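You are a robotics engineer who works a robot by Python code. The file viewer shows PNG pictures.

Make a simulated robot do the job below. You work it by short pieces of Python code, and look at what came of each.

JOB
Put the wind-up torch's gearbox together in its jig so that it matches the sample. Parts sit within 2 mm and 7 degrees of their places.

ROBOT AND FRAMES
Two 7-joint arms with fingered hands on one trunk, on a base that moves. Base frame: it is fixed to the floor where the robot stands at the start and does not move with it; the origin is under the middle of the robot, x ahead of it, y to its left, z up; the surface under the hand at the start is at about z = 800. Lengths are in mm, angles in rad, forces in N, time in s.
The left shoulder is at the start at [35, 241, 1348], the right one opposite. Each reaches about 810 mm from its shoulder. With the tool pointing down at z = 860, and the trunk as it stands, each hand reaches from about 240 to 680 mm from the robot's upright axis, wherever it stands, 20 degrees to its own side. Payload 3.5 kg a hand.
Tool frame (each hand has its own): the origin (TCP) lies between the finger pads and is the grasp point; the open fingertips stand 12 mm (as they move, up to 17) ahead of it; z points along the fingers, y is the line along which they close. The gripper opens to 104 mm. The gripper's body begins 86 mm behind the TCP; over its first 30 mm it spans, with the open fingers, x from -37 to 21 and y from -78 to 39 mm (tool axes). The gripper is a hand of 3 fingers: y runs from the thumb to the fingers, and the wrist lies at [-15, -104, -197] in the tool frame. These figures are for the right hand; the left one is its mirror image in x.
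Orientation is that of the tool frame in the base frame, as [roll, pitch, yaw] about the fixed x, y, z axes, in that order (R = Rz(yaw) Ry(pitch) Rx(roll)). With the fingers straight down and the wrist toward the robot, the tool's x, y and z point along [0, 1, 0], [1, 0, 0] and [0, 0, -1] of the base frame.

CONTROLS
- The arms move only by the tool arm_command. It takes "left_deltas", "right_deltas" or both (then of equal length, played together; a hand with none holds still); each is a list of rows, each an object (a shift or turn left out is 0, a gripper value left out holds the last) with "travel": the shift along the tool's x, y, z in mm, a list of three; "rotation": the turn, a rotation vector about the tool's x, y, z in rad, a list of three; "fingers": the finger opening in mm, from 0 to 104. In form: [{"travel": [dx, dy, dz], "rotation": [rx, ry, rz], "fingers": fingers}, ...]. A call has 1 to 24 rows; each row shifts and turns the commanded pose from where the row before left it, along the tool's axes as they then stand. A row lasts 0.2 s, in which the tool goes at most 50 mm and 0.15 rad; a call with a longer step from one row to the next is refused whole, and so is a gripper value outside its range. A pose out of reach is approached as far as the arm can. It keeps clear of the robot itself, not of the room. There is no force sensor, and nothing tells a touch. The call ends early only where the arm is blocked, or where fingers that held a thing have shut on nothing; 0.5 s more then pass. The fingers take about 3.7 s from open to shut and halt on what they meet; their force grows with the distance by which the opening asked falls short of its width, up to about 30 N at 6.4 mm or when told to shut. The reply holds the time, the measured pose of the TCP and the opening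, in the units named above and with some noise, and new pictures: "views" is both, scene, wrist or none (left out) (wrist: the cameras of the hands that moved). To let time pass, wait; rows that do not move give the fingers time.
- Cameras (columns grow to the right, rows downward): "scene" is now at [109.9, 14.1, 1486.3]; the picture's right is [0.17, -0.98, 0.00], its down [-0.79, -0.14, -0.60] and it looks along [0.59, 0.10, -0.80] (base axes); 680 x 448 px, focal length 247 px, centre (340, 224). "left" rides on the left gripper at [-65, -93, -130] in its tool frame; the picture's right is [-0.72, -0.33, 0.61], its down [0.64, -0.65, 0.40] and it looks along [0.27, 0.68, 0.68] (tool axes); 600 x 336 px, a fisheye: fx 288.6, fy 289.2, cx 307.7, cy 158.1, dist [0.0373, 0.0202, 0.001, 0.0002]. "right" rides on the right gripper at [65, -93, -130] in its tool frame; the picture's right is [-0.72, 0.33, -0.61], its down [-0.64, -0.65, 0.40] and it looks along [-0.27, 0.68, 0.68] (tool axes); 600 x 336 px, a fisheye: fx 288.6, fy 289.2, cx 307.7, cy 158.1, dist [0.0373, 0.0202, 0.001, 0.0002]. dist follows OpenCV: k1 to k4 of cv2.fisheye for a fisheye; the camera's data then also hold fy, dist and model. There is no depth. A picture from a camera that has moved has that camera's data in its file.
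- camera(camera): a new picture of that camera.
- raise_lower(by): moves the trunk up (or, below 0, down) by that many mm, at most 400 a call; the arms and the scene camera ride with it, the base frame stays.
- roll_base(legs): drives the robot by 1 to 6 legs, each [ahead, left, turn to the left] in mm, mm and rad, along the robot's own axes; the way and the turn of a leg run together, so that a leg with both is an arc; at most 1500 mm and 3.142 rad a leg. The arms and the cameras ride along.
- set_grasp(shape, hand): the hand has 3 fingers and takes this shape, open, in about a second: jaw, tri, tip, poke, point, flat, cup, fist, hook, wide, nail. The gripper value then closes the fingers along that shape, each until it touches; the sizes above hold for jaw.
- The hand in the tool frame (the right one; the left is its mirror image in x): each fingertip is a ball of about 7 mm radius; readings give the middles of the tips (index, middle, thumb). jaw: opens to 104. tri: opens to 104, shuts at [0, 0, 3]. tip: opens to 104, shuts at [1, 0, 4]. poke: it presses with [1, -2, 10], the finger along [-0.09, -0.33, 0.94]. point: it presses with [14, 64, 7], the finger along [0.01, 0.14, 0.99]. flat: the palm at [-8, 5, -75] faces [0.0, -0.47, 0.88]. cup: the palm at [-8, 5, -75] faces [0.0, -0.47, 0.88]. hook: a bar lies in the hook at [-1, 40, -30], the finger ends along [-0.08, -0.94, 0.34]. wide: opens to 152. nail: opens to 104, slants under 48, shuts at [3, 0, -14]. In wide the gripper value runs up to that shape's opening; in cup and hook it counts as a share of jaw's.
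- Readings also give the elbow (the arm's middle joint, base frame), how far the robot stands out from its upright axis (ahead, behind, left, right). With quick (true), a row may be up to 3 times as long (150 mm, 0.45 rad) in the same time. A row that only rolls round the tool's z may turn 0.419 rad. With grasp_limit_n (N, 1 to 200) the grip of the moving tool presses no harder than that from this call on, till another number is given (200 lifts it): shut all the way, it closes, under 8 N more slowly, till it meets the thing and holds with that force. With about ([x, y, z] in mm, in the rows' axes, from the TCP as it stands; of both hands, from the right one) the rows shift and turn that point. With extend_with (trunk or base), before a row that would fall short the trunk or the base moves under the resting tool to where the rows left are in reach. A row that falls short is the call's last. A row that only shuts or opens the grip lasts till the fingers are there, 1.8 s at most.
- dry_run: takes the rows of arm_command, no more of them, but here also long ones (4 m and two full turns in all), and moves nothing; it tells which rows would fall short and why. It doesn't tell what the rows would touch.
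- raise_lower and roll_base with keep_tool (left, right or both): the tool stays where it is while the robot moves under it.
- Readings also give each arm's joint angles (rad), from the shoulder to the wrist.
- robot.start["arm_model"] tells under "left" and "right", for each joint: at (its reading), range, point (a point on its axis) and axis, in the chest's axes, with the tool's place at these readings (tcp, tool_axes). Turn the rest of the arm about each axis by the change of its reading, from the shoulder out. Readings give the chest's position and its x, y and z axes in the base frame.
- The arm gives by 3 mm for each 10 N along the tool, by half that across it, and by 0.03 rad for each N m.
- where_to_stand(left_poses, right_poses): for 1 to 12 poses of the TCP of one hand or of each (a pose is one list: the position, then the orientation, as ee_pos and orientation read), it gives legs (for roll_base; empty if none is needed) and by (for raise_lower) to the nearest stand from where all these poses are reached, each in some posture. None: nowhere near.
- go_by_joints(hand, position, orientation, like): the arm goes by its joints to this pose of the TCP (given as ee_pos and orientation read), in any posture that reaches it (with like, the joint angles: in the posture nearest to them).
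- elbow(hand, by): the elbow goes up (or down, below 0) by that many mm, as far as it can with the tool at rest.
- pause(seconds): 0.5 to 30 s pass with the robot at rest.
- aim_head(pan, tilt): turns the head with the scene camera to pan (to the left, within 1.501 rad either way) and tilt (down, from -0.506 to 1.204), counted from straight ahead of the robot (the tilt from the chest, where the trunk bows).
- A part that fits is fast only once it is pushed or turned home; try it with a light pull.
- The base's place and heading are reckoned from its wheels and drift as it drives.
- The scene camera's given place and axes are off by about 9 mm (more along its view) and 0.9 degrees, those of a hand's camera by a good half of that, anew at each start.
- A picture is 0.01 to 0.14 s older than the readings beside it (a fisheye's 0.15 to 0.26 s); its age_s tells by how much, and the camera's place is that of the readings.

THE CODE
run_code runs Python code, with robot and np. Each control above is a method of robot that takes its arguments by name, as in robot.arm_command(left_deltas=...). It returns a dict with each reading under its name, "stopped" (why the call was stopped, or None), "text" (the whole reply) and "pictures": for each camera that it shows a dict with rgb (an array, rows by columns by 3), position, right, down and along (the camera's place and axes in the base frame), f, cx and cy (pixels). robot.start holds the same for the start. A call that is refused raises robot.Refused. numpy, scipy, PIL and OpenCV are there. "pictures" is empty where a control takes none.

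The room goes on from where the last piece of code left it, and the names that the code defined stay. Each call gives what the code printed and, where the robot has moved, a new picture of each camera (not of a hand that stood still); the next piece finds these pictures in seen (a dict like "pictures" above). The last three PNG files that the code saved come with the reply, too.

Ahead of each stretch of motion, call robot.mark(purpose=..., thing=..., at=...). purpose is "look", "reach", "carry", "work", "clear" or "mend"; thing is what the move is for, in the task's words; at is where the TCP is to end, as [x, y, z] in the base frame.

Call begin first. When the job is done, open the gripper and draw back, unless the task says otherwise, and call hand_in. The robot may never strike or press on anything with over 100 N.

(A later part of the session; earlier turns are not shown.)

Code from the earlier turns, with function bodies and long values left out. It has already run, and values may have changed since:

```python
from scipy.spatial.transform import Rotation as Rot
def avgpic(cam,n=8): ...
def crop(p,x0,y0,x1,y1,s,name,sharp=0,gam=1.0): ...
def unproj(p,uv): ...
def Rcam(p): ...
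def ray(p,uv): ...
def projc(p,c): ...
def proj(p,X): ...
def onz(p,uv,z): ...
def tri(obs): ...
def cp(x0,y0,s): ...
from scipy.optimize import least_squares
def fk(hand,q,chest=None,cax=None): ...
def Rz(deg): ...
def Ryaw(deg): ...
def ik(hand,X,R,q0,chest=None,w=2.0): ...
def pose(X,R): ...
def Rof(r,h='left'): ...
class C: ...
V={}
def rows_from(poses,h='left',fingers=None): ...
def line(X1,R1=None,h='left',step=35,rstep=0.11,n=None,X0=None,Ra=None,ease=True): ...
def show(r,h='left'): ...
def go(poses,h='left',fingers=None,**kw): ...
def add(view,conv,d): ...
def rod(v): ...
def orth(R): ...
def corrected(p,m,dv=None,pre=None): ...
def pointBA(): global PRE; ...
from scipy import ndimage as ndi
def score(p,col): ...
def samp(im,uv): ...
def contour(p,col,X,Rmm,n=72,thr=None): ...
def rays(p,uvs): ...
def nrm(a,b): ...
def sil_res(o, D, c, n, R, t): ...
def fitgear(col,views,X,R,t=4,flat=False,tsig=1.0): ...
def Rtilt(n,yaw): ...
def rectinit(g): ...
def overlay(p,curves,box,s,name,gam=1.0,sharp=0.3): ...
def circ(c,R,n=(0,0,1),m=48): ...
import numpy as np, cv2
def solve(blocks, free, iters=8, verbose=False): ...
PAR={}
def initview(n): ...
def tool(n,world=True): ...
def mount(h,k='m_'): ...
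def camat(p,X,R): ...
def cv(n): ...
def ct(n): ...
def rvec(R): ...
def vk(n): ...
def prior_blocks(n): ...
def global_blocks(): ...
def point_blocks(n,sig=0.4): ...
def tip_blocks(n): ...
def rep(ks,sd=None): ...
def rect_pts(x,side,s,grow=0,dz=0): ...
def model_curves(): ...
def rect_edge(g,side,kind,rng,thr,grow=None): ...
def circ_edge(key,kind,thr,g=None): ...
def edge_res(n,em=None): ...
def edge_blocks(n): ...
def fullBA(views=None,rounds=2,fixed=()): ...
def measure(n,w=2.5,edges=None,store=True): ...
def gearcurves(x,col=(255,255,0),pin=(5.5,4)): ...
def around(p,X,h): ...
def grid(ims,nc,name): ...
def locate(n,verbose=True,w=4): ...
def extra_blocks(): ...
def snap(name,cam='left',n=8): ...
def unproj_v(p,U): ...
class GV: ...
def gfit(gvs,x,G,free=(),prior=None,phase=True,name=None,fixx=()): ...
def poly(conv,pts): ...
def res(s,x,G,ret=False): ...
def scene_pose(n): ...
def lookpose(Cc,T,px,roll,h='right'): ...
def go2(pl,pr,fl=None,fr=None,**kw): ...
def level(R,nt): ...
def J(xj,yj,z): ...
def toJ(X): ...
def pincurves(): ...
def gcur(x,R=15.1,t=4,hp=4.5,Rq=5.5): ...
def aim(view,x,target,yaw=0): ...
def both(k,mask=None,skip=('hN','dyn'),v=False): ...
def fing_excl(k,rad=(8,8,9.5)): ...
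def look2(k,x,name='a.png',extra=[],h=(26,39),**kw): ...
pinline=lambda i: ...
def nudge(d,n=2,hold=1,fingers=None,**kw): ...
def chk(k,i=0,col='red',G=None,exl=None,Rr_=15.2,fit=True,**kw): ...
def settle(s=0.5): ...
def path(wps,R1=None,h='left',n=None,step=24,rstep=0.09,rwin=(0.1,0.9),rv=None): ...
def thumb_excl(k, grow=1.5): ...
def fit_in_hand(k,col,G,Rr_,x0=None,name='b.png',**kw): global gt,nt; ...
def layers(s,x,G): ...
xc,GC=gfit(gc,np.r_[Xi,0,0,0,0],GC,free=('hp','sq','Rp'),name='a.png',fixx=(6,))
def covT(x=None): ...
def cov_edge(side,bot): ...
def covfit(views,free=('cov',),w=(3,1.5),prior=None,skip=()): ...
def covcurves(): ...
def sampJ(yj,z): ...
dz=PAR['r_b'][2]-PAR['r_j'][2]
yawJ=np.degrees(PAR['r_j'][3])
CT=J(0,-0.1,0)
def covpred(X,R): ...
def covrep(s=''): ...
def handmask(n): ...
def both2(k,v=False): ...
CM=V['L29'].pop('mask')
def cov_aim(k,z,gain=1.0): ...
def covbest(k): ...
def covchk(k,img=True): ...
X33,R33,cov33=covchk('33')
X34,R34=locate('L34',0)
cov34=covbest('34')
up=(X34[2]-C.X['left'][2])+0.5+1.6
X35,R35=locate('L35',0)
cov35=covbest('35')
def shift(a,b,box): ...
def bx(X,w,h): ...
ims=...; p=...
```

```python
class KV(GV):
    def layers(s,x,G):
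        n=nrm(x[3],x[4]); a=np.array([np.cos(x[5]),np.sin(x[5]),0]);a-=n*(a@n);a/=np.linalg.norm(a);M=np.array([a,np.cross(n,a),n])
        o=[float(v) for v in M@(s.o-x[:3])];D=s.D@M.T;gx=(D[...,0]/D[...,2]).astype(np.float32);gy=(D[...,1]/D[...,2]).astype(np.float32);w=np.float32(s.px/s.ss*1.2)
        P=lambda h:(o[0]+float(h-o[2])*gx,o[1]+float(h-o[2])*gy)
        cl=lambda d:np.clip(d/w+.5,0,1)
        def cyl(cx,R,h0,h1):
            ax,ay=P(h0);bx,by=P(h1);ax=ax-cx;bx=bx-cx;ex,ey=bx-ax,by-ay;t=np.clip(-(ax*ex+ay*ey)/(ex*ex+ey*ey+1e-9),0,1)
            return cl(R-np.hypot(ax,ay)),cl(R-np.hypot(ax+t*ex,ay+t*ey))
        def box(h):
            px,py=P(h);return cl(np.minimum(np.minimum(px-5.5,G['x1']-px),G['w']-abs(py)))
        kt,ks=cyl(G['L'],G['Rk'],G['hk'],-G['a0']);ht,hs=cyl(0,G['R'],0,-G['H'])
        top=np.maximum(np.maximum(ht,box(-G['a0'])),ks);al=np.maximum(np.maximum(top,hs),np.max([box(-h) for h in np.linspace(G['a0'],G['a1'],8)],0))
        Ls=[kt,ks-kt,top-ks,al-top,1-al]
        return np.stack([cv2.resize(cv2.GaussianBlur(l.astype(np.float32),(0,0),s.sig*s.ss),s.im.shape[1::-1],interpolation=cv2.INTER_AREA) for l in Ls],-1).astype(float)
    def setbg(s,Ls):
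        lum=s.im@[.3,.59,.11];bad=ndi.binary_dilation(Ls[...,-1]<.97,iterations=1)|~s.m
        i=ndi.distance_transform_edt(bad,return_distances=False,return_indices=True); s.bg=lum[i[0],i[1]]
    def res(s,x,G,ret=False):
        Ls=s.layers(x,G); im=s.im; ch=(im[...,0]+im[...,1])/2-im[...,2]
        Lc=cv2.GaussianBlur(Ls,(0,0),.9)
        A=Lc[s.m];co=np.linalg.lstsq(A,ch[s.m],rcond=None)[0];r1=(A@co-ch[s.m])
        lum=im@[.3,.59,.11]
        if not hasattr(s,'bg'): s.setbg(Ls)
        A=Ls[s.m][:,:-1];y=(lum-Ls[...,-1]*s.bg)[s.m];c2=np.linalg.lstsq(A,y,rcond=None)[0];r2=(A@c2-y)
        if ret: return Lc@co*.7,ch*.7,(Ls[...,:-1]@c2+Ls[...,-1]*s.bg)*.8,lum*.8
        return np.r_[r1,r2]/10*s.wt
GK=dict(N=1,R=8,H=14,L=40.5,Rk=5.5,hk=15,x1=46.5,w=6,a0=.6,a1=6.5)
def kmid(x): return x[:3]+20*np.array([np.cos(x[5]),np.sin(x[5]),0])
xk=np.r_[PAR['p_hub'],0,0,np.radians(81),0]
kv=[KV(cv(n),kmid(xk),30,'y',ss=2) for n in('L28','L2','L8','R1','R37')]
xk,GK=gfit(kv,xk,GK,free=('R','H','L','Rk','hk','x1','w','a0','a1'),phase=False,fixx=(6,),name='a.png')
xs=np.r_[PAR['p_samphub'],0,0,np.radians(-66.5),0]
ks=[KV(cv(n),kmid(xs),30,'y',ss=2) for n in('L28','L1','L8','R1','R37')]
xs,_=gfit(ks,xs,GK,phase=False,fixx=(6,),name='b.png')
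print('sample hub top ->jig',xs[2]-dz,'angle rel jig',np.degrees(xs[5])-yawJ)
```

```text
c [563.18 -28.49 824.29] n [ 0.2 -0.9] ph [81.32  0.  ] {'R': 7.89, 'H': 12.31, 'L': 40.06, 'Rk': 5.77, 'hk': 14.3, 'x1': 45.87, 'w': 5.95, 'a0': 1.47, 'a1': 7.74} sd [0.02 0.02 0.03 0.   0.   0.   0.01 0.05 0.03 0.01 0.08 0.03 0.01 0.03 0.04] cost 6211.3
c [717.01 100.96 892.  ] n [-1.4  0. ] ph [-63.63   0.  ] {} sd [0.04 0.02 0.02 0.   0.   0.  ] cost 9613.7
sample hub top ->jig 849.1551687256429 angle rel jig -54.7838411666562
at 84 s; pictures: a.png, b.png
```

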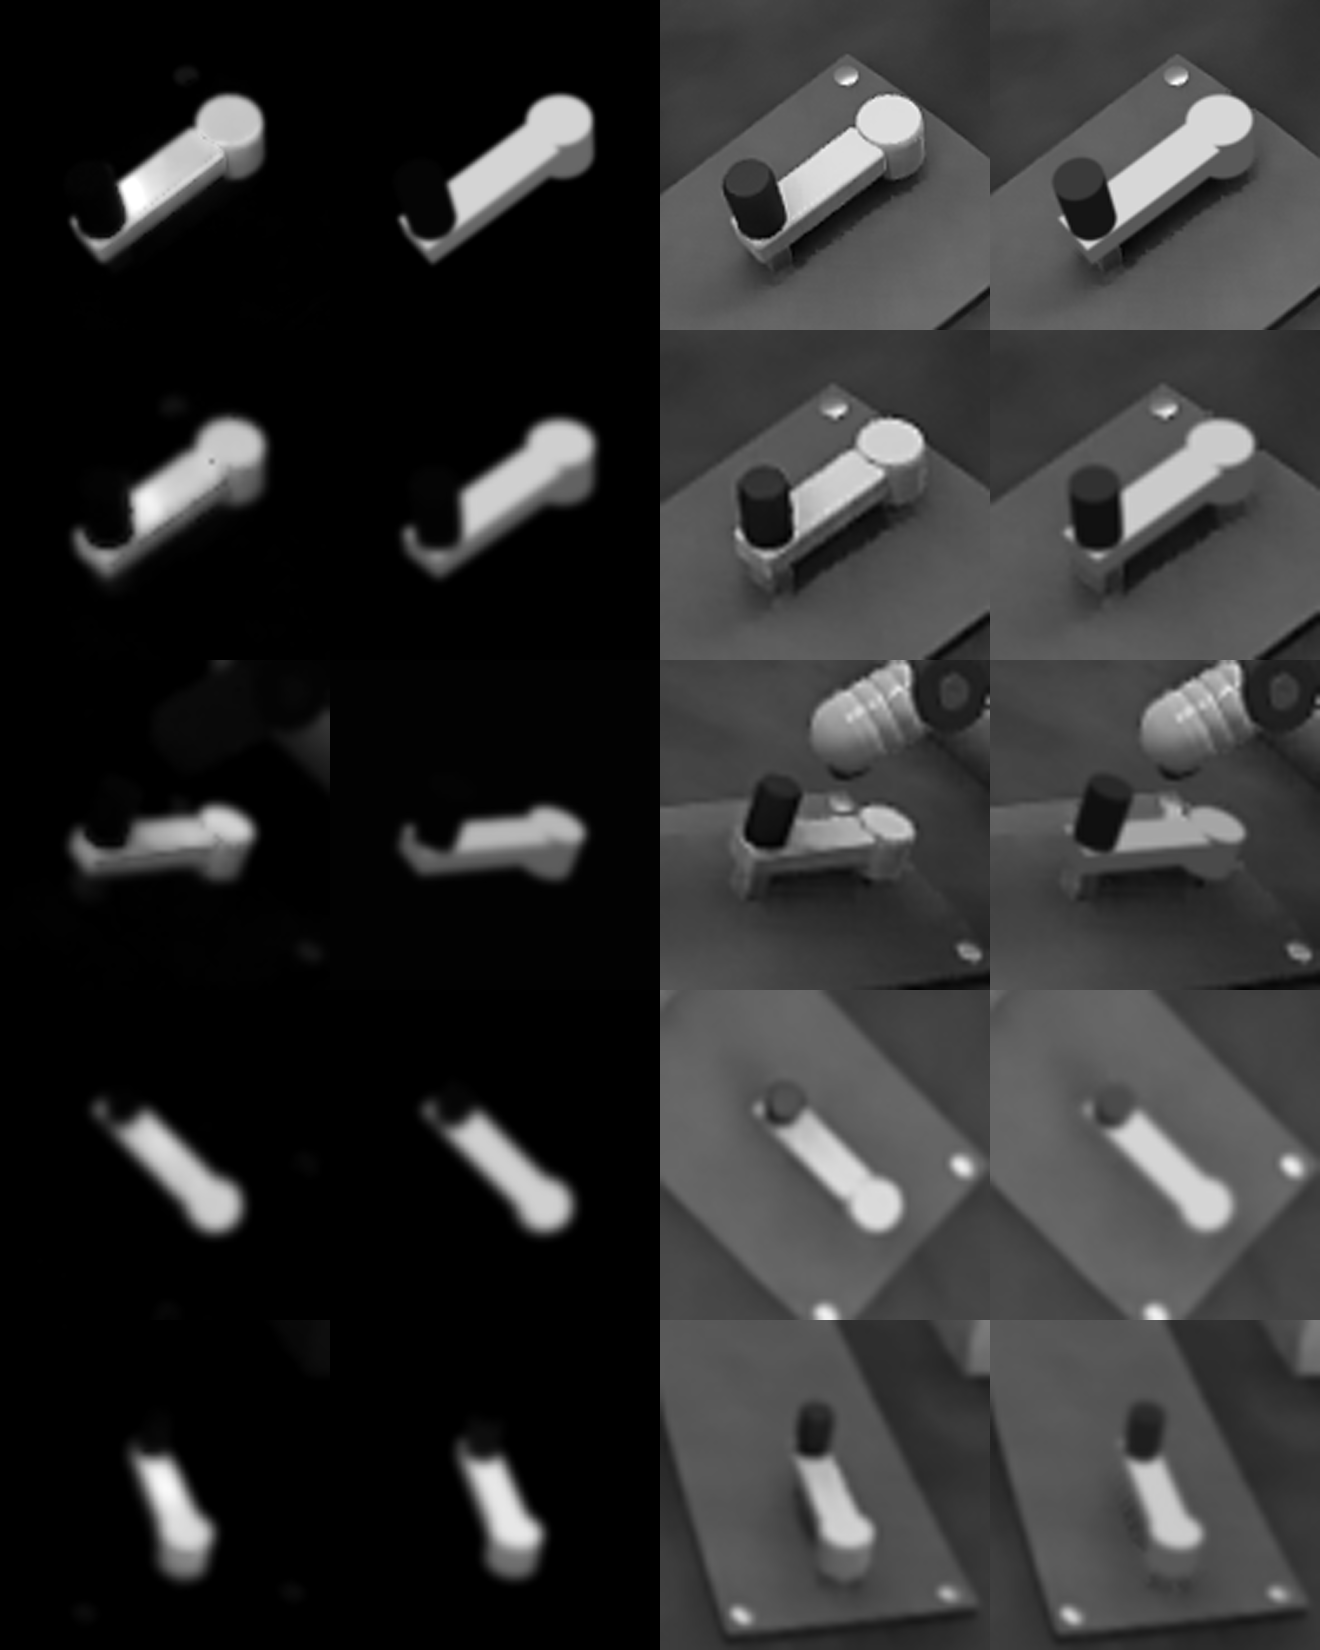

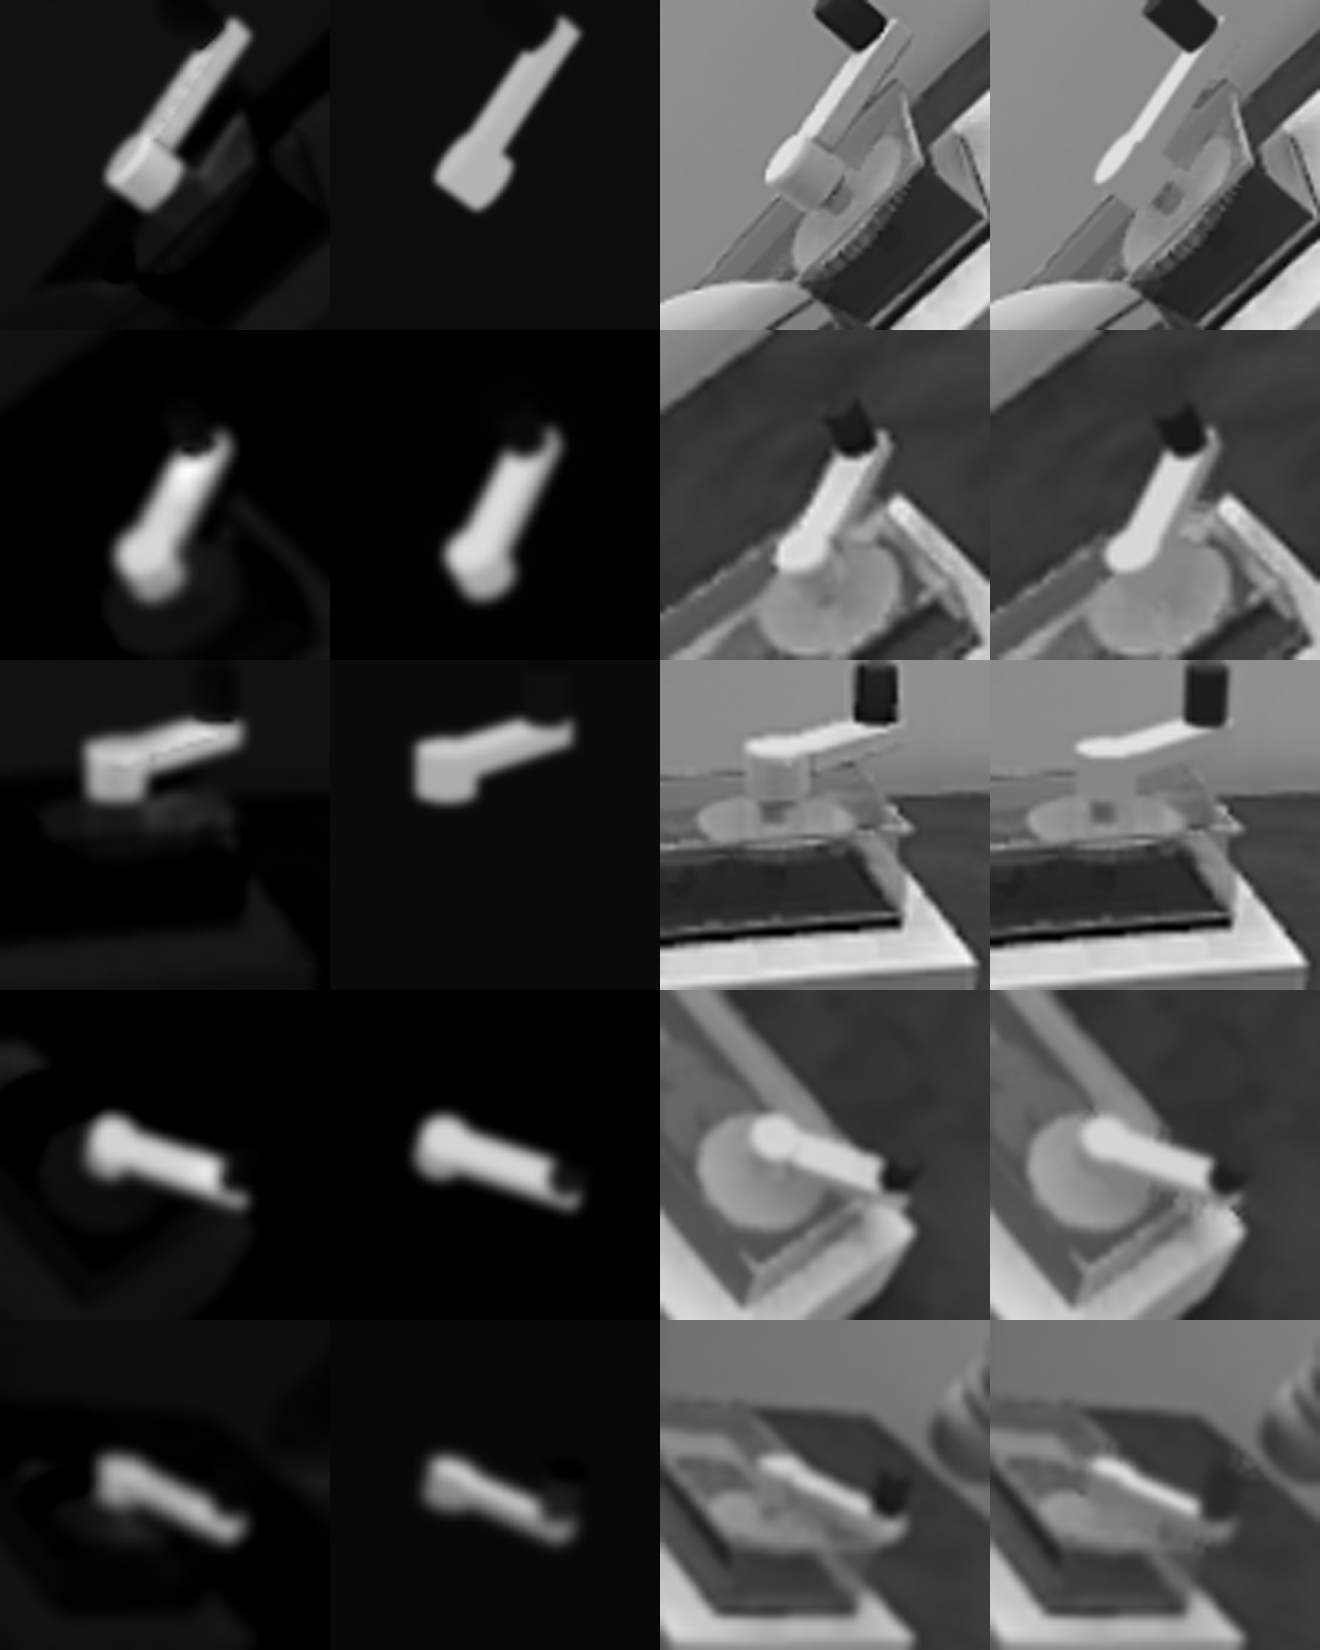

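```python
X=C.X['left'].copy();R=C.R['left']
yk=np.degrees(xk[5])-90; Rg=Ryaw(yk); gm=xk[:3]-[0,0,4.4]; OFF=np.array([-1.7,1.6,-0.4]); Xg=gm-Rg@np.array([-2.5,0.3,3.5])-OFF
pc=[(X+[0,0,1.5],R),(X+[0,0,7],R),(X+[0,0,17],R),(X+[0,0,30],R)]
keep=(C.X['left'].copy(),C.R['left'].copy()); C.X['left']=pc[-1][0]
rv=Rot.from_matrix(Rg@R.T).as_rotvec()
if rv[2]<0: rv=rv-2*np.pi*rv/np.linalg.norm(rv)
N=28
pp=path([X+[0,0,52],X+[5,-45,58],Xg+[-12,22,62],Xg+[0,0,30],Xg],n=N)
w=np.minimum(1,np.minimum((np.arange(24)+1)/2,(24-np.arange(24))/3)); w=np.r_[np.cumsum(w)/w.sum(),[1]*(N-24)]
pl=[(p_[0],rod(rv*a)@R) for p_,a in zip(pp,w)]
print(np.degrees(rv),max(np.linalg.norm(w_['rotation']) for w_ in rows_from(pl)),pl[23][0],Xg)
dr=robot.dry_run(left_deltas=rows_from(pl[1::2]))['text']; print(dr)
C.X['left'],C.R['left']=keep
if dr.startswith('every row'):
    robot.mark(purpose='clear',thing='cover',at=pc[-1][0].tolist())
    r=go([(X,R)]+pc,fingers=[62,66,68,68,68])
    robot.mark(purpose='reach',thing='crank',at=Xg.tolist())
    r=go(pl[:4],fingers=[68,68,60,50])
    r=go(pl[4:],fingers=32); settle()
    X38,R38=both('38',skip=('dyn','c','h'),v=True); print('hub in tool',R38.T@(gm-X38))
    def kcur(x):
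        n=nrm(x[3],x[4]);a=np.array([np.cos(x[5]),np.sin(x[5]),0]);a-=n*(a@n);a/=np.linalg.norm(a)
        return [(circ(x[:3],7.9,n),(255,0,0)),(circ(x[:3]-12.5*n,7.9,n),(0,255,255)),(circ(x[:3]+40*a+14.3*n,5.8,n),(255,0,0))]
    def lookk(k,x,extra=[],name='a.png'):
        a,b=cv('R'+k),cv('L'+k);cu=kcur(x)+extra
        grid([overlay(p,c,around(p,x[:3],hh),700/(2*hh),None,.85,sh) for c in(cu,[]) for p,hh,sh in((a,25,1),(b,70,.5))],2,name)
    lookk('38',xk)
```

```text
[  0.02   0.55 180.12] 0.13972040978451222 [564.02 -25.86 845.28] [564.96 -27.57 823.79]
every row is in reach
left fingertips at the last pose, as now bent (base frame): [[593.0, -36.0, 789.0], [597.0, -20.0, 789.0], [533.0, -21.0, 790.0]]
t 85.9 stop None pos [480.2, 182.5, 855.1] cmd [480.19 179.9  856.24] d [ 0.01  2.6  -1.14] rot err deg [-0.   -0.05 -0.2 ] w 68.3 tips [[-6.1, 40.8, 4.0], [10.9, 41.2, 3.8], [0.1, -42.1, 3.3]] q [0.929, 0.34, -1.412, 1.075, 1.398, -1.738, -2.555]
t 87.1 stop None pos [478.2, 174.3, 875.6] cmd [481.05 172.09 875.57] d [-2.85  2.21  0.03] rot err deg [ 0.27 -0.11  0.08] w 48.1 tips [[-5.2, 30.0, 3.5], [10.7, 33.8, 3.9], [0.7, -29.3, 3.0]] q [0.867, 0.45, -1.241, 1.183, 1.51, -1.646, -2.155]
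t 92.3 stop None pos [564.0, -26.2, 824.5] cmd [564.96 -27.57 823.79] d [-0.96  1.37  0.71] rot err deg [-0.02 -0.15  0.04] w 31.3 tips [[-6.7, 23.4, 4.6], [10.8, 22.4, 3.6], [0.3, -24.4, 3.6]] q [0.419, -0.028, -0.929, 1.215, -0.202, -1.011, 0.881]
L38 TCP [563.38 -25.94 824.05] +- [0.12 0.07 0.27] off cmd [-1.57  1.63  0.27] rot [-0.01 -0.15 -0.01] off read [-0.62  0.46 -0.65]
    sN:40 0.03/0.05 sR:24 0.02/0.12 sF:12 0.05/0.03
R38 TCP [ 514.16 -184.9  1006.26] +- [0.3  0.37 0.35] off cmd [-0.26 -0.06 -0.34] rot [-0.11  0.04  0.  ] off read [-0.34  0.9   1.06]
    jF:7 -0.18/0.04 jN:12 -0.26/0.06 jR:15 -0.39/0.10 bN:5 -0.01/0.07 bL:9 -0.42/0.23 bR:4 -0.15/0.21 sN:15 0.15/0.05 sR:11 -0.26/0.05
TCP [563.38 -25.94 824.05] off cmd [-1.57  1.63  0.27] rot [-0.01 -0.15 -0.01] Rcam [ 399.8  -289.91 1084.94]
hub in tool [-2.55  0.17  4.17]
at 93 s; pictures: scene, left, a.png
```

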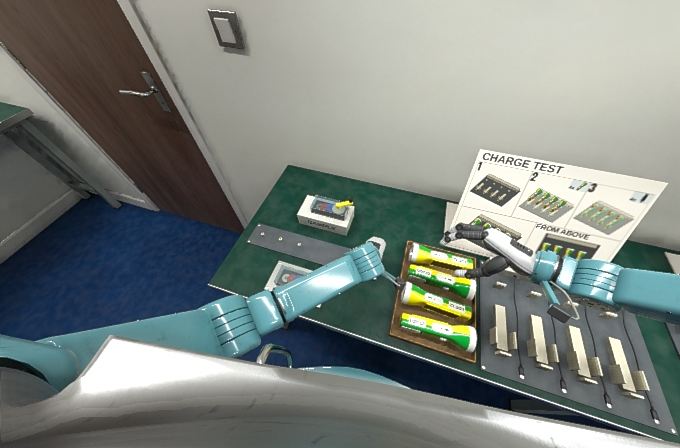

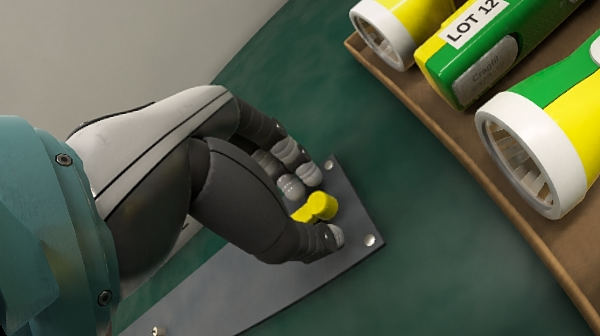

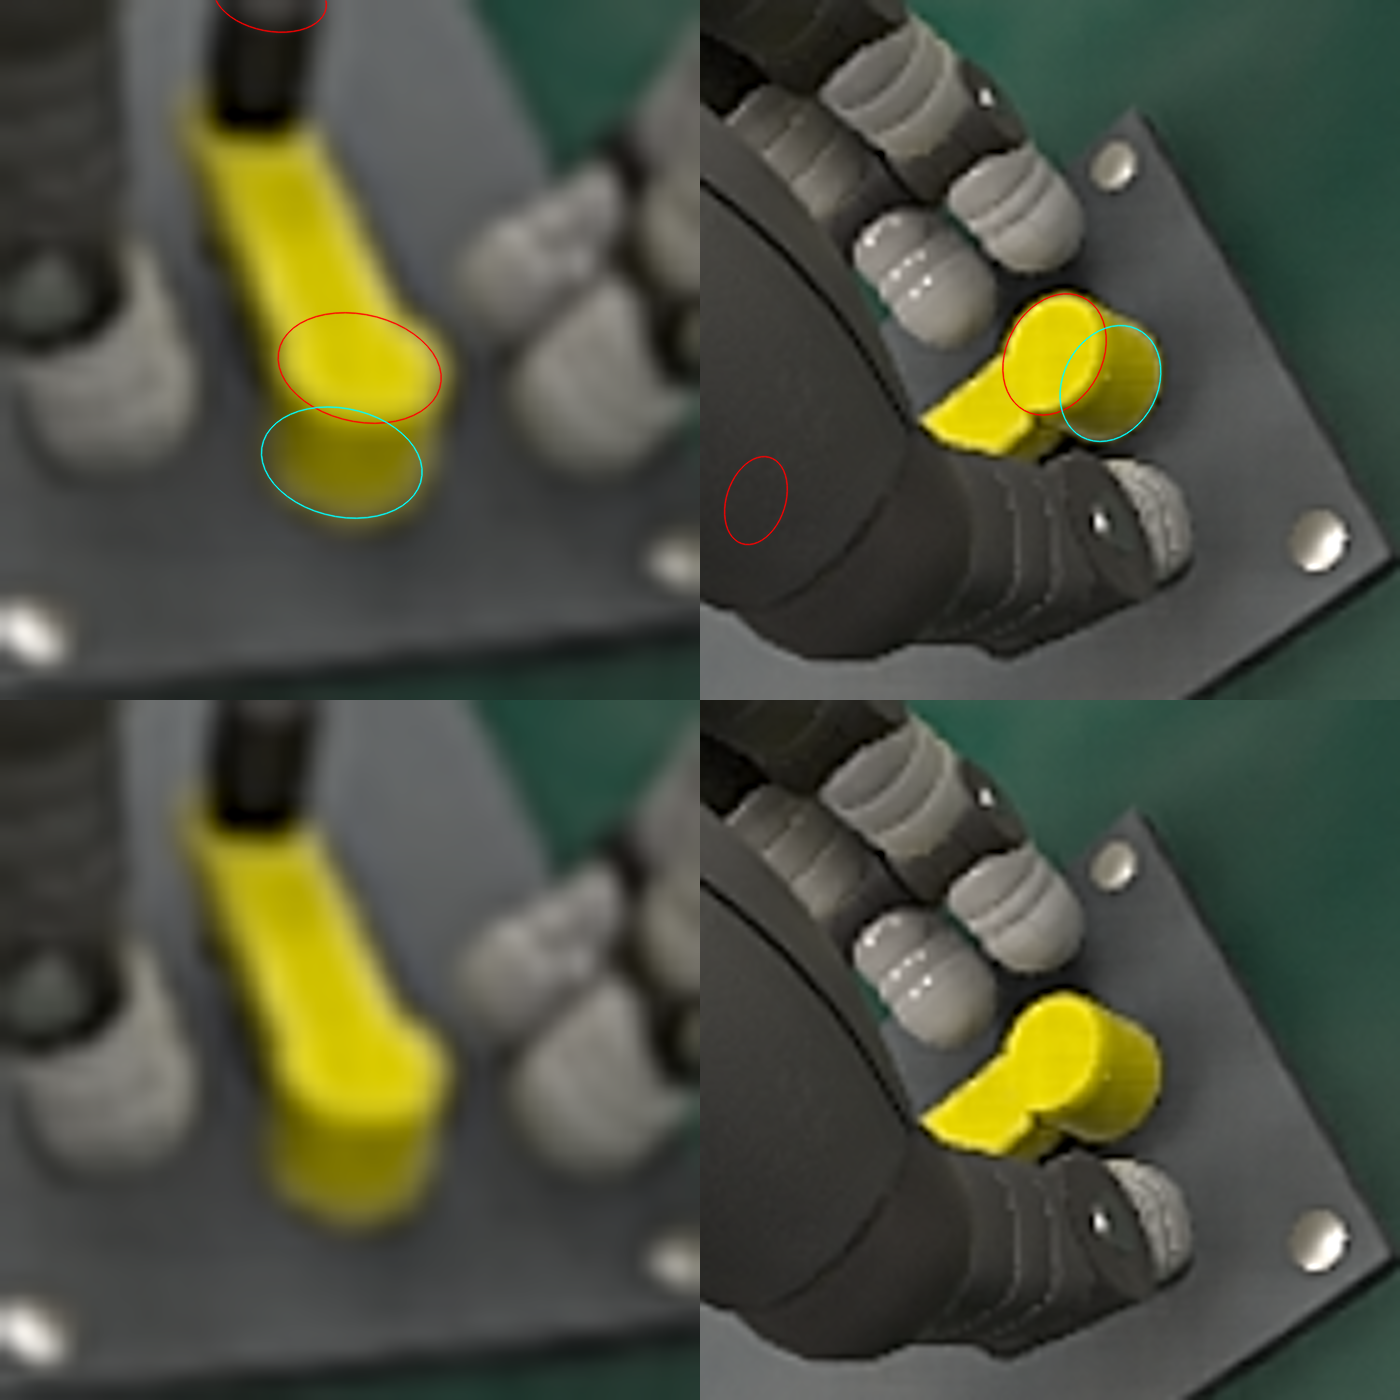

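```python
X=C.X['left']+[0,0,-0.6]
r=go([(X,C.R['left']),(X,C.R['left'])],fingers=[27,4],grasp_limit_n=10); settle()
X39,R39=both('39',skip=('dyn','c','h'))
def kfit(k,x0,name='b.png',prior=None,rex=(0,2),wr=1):
    g=[KV(cv('L'+k),x0[:3],17,'y',thumb_excl2(k)),KV(cv('R'+k),kmid(x0),30,'y',[fing_excl(k,(7,7,8.5))[i] for i in rex],wt=wr)]
    x,_=gfit(g,x0,GK,phase=False,fixx=(6,),name=name,prior=prior); X,R=tool('L'+k); print('in tool',R.T@(x[:3]-X)); return x
def thumb_excl2(k):
    n='L'+k;T=proj(ct(n),np.array(V[n]['r']['left_fingertips']));t=T[2]
    return [np.array([(255,160),(283,190),(290,203)]+[tuple(t+a) for a in[(-30,-17.5),(-17,-15.5),(-8,-17.5),(4,-15),(13,-9),(17,2),(12,16),(-20,35)]]+[(240,280)],float)]
x39=kfit('39',xk); lookk('39',x39)
```

```text
t 95.0 stop None pos [564.4, -26.9, 823.5] cmd [564.96 -27.57 823.19] d [-0.56  0.67  0.31] rot err deg [-0.02 -0.15  0.04] w 11.4 tips [[-6.0, 12.2, 3.6], [10.9, 10.7, 2.9], [0.2, -12.0, 1.4]] q [0.419, -0.028, -0.929, 1.211, -0.202, -1.007, 0.881]
TCP [563.34 -25.94 823.07] off cmd [-1.62  1.63 -0.11] rot [-0.02 -0.15 -0.01] Rcam [ 399.81 -289.88 1084.91]
c [564.29 -27.97 824.21] n [-0.2  2.1] ph [87.22  0.  ] {} sd [0.13 0.05 0.15 0.01 0.   0.  ] cost 1526.2
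in tool [-1.85  1.25 -1.13]
at 96 s; pictures: scene, left, b.png, a.png
```

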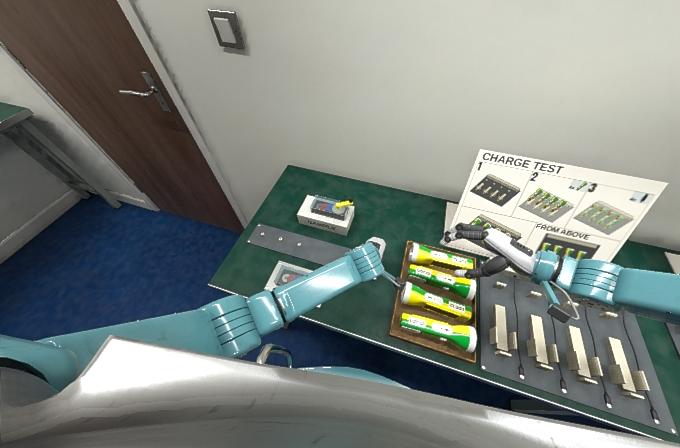

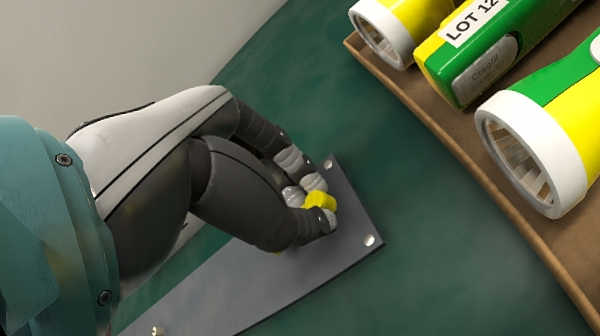

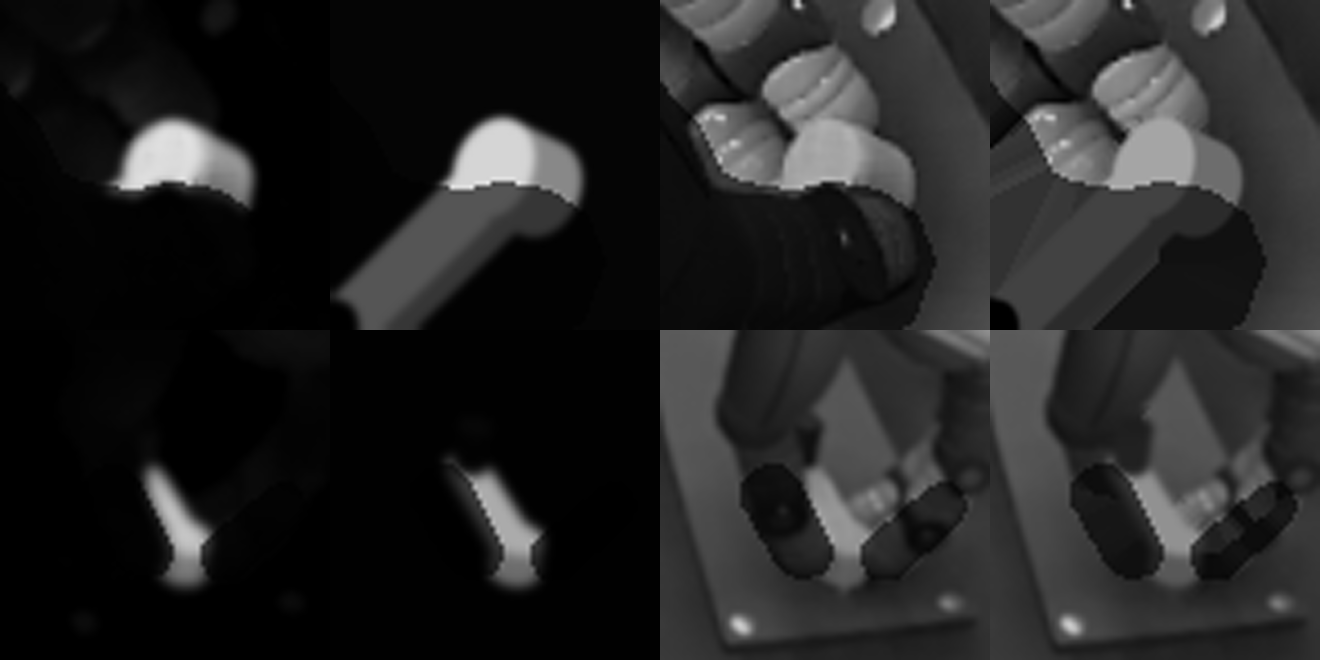

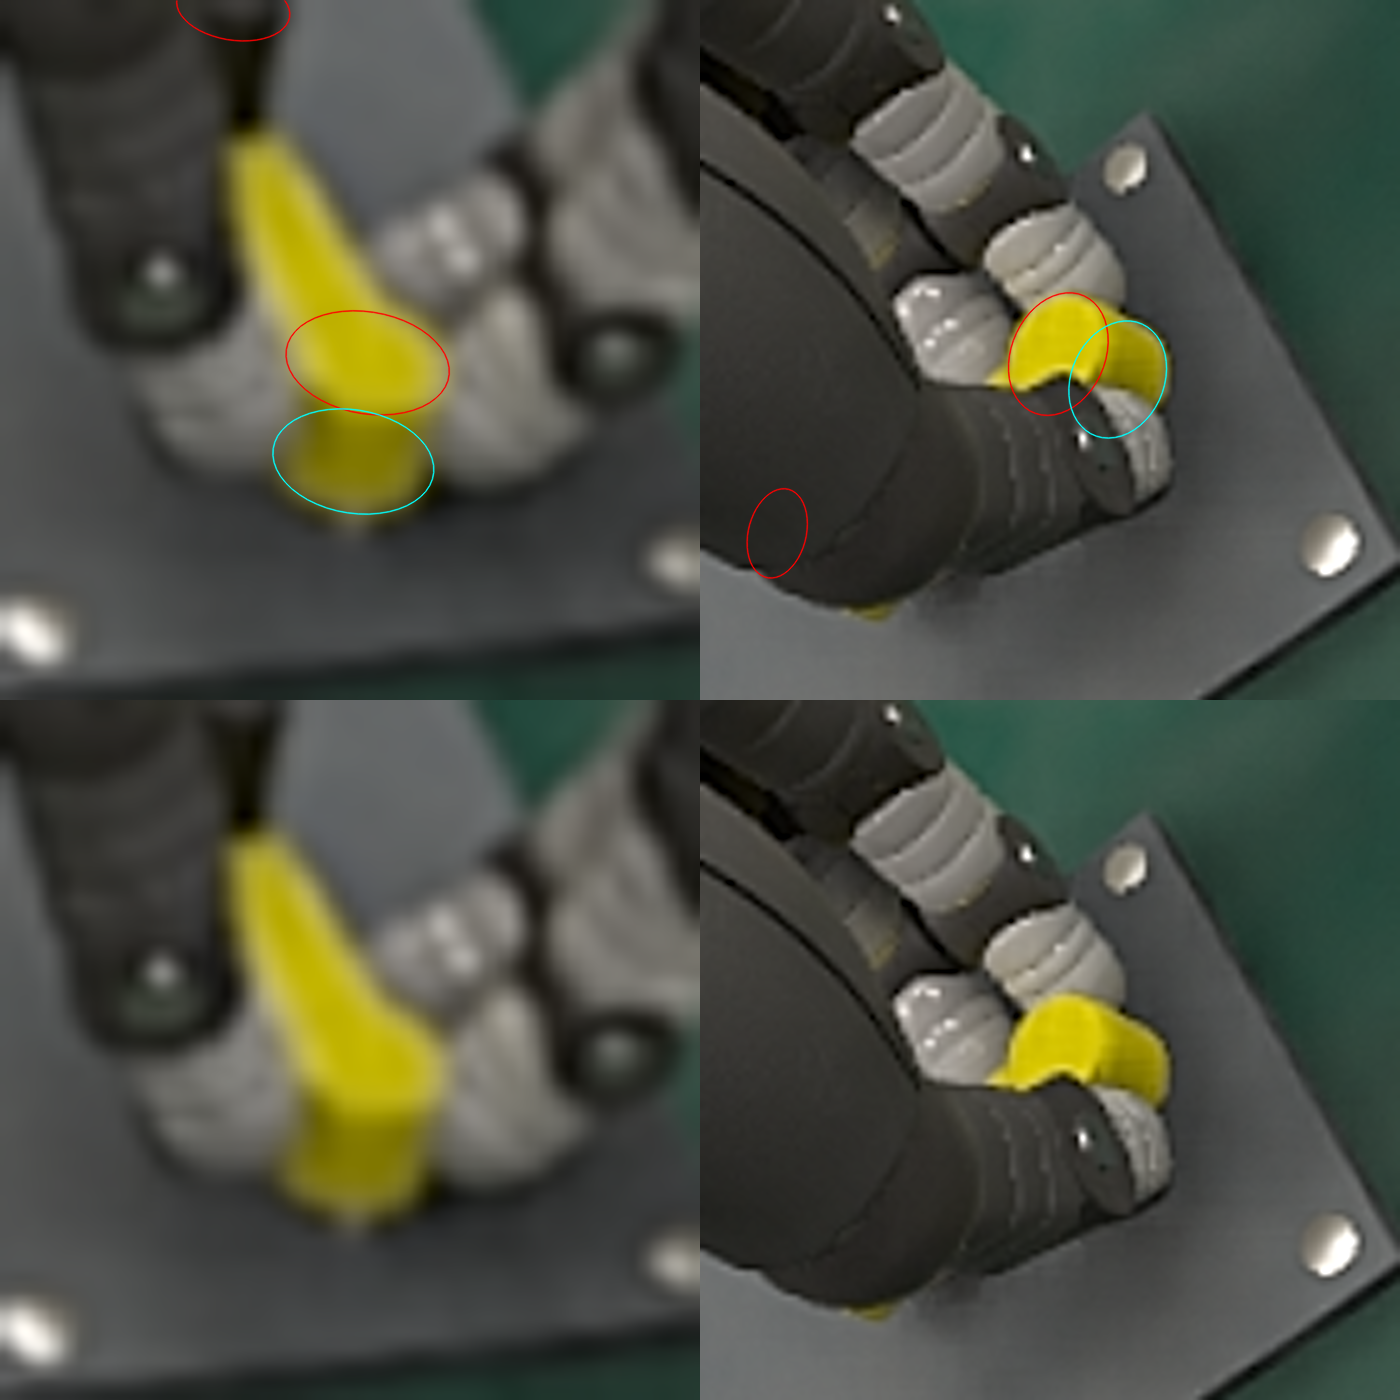

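```python
def kT(x):
    n=nrm(x[3],x[4]);a=np.array([np.cos(x[5]),np.sin(x[5]),0]);a-=n*(a@n);a/=np.linalg.norm(a); return x[:3].copy(),np.array([a,np.cross(n,a),n]).T
def kx(c,Rw): return np.r_[c,Rw[:2,2]/Rw[2,2],np.arctan2(Rw[1,0],Rw[0,0]),0]
c,Rw=kT(x39-[.6,.2,-.5,0,0,0,0]); kt_=R39.T@(c-X39); kR=R39.T@Rw
KA=-64.2; SH=J(-0.1,-29.7,0); OFF=np.array([-0.8,1.2,-0.3])
Rp=Rz(KA)@kR.T; Xp=SH+[0,0,863]-Rp@kt_-OFF
X=C.X['left'].copy();R=C.R['left']
lift=[(X+[0,0,d],R) for d in(2.5,8,16)]
keep=(X,R); C.X['left']=lift[-1][0]
rv=Rot.from_matrix(Rp@R.T).as_rotvec(); N=23
pp=path([X+[0,0,36],X+[-22,35,52],Xp+[6,-20,14],Xp+[0,0,7],Xp],n=N)
w=np.minimum(1,np.minimum((np.arange(22)+1)/3,(22-np.arange(22))/3)); w=np.r_[np.cumsum(w)/w.sum(),[1]*(N-22)]
pl=[(p_[0],rod(rv*a)@R) for p_,a in zip(pp,w)]
print(np.degrees(rv),max(np.linalg.norm(w_['rotation']) for w_ in rows_from(pl)),Xp)
C.X['left']=X
dr=robot.dry_run(left_deltas=rows_from([lift[-1]]+pl))['text']; print(dr)
if dr.startswith('every row'):
    robot.mark(purpose='carry',thing='crank',at=Xp.tolist())
    r=go(lift); r=go(pl); settle()
    X40,R40=both('40',skip=('dyn','c','h'),v=True)
    x0=kx(X40+R40@kt_,R40@kR); print('pred',x0[:3]-SH,np.degrees(x0[3:6]))
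    shaft=[(circ(SH+[0,0,845.7],3.5),(255,0,255)),(circ(SH+[0,0,834.4],3.5),(255,0,255))]
    lookk('40',x0,shaft)
```

```text
[   0.79   -2.73 -151.4 ] 0.13214579121831568 [477.16 149.01 861.75]
every row is in reach
left fingertips at the last pose, as now bent (base frame): [[462.0, 152.0, 858.0], [469.0, 136.0, 859.0], [487.0, 154.0, 859.0]]
t 96.5 stop None pos [563.4, -26.1, 837.8] cmd [564.96 -27.57 839.19] d [-1.56  1.47 -1.39] rot err deg [-0.02 -0.15  0.04] w 10.9 tips [[-6.0, 12.2, 3.6], [10.9, 10.7, 2.9], [0.2, -12.2, 3.6]] q [0.414, -0.014, -0.922, 1.286, -0.19, -1.065, 0.859]
t 101.6 stop None pos [476.2, 150.9, 861.5] cmd [477.16 149.01 861.75] d [-0.96  1.89 -0.25] rot err deg [0.   0.13 0.15] w 10.9 tips [[-6.0, 12.2, 3.6], [10.9, 10.7, 2.9], [0.2, -12.2, 3.6]] q [0.915, 0.429, -1.381, 1.164, 1.606, -1.52, -2.152]
L40 TCP [476.01 150.62 861.62] +- [0.05 0.05 0.07] off cmd [-1.16  1.61 -0.13] rot [0.06 0.12 0.1 ] off read [-0.29 -0.08 -0.08]
    jF:55 0.17/0.05 jN:43 0.05/0.05 jL:35 -0.01/0.04 sN:95 0.08/0.08 sR:4 0.06/0.01
R40 TCP [ 514.24 -184.89 1006.29] +- [0.28 0.35 0.33] off cmd [-0.19 -0.05 -0.32] rot [-0.13  0.07  0.02] off read [-0.26  0.91  1.09]
    jF:12 -0.09/0.03 jN:12 -0.34/0.06 jR:15 -0.51/0.16 bN:12 -0.02/0.03 bL:9 -0.34/0.23 bR:5 -0.07/0.27 sN:32 0.06/0.04 sL:6 0.16/0.19 sR:12 -0.18/0.04 sF:18 -0.12/0.11
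TCP [476.01 150.62 861.62] off cmd [-1.16  1.61 -0.13] rot [0.06 0.12 0.1 ] Rcam [ 399.93 -289.91 1085.05]
pred [ -0.36   0.41 863.18] [  0.12  -0.06 -64.1 ]
at 102 s; pictures: scene, left, a.png
```

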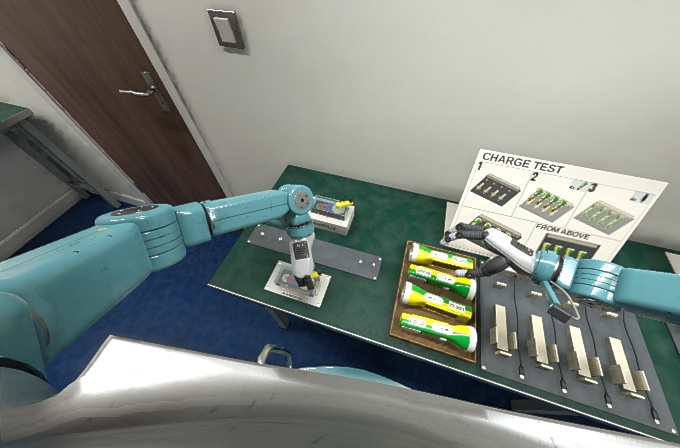

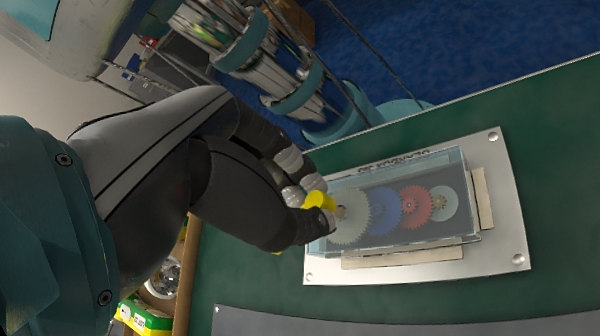

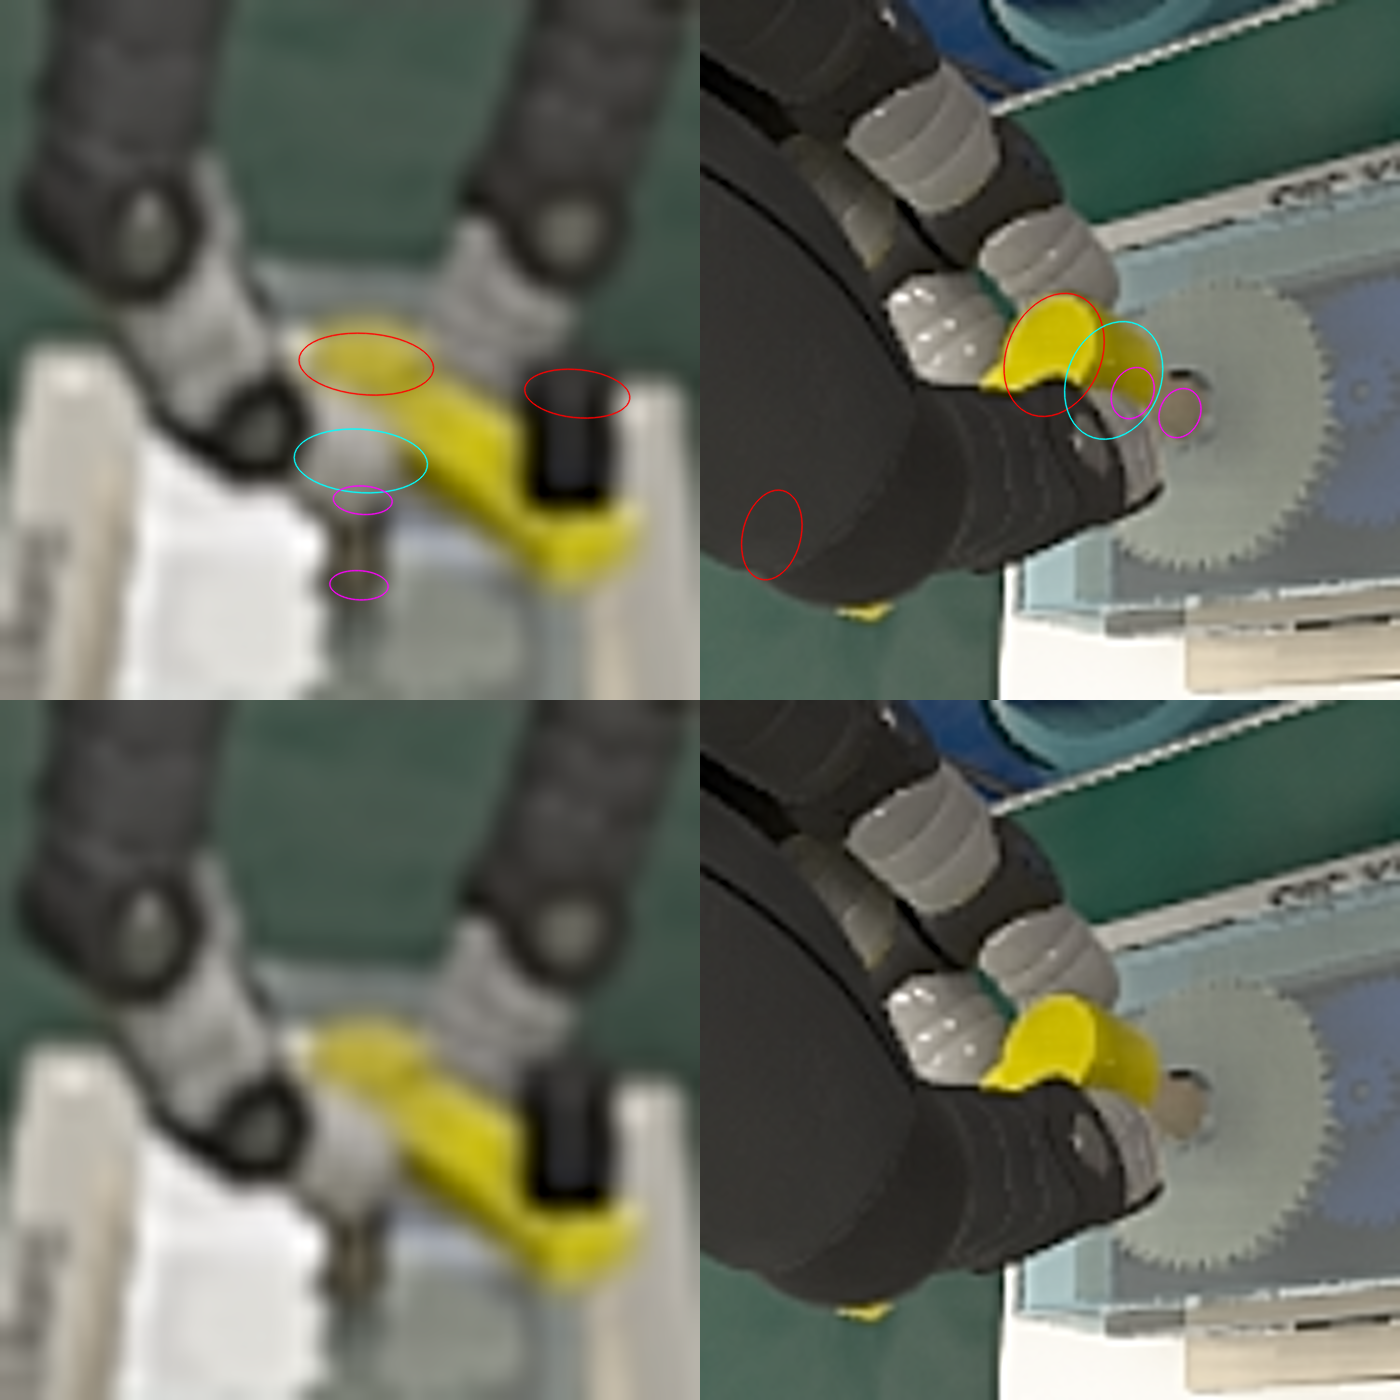

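```python
p=cv('L40'); Xi=SH+[0,0,828.5]
ex=[np.array([(280,150),(335,150),(333,190),(349,203),(349,218),(340,225),(336,234),(325,243),(280,260)],float),np.array([(300,247),(400,244),(400,280),(300,280)],float),np.array([(300,150),(400,150),(400,178),(330,186)],float)]
g=GV(p,Xi,21.6,'cream',ex)
xg,_=gfit([g],np.r_[Xi,0,0,0,0],GC,fixx=(2,3,4,6),name='c.png'); print('cream J',toJ(xg[:3]))
def kfit(k,x0,name='b.png',prior=None,wr=1):
    tm=thumb_excl2(k)[0]; tm=np.r_[tm[:-2],[(300,249),(287,250),(270,251),(240,240),(200,200),(220,140)]]
    g=[KV(cv('L'+k),x0[:3],30,'y',[tm],ss=2),KV(cv('R'+k),kmid(x0),30,'y',[fing_excl(k,(7,7.5,8.5))[i] for i in (1,)],wt=wr)]
    x,_=gfit(g,x0,GK,phase=False,fixx=(6,),name=name,prior=prior); X,R=tool('L'+k); print('in tool',R.T@(x[:3]-X),'was',kt_)
    c,Rw=kT(x); print('top J',toJ(c),'bottom J',toJ(c-12.5*Rw[:,2])); return x
x40=kfit('40',x0); lookk('40',x40,shaft)
```

```text
c [474.79 151.24 828.5 ] n [0. 0.] ph [3.68 0.  ] {} sd [0.05 0.05 0.  ] cost 1460.8
cream J [ -0.14 -30.52 828.5 ]
c [475.5  153.24 865.37] n [-5.4 -1.4] ph [-65.97   0.  ] {} sd [0.07 0.06 0.09 0.01 0.   0.  ] cost 5886.1
in tool [-2.5  -0.44 -3.83] was [-2.14  0.69 -1.63]
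top J [  0.25 -28.43 865.37] bottom J [  1.37 -27.95 852.93]
at 102 s; pictures: c.png, b.png, a.png
```

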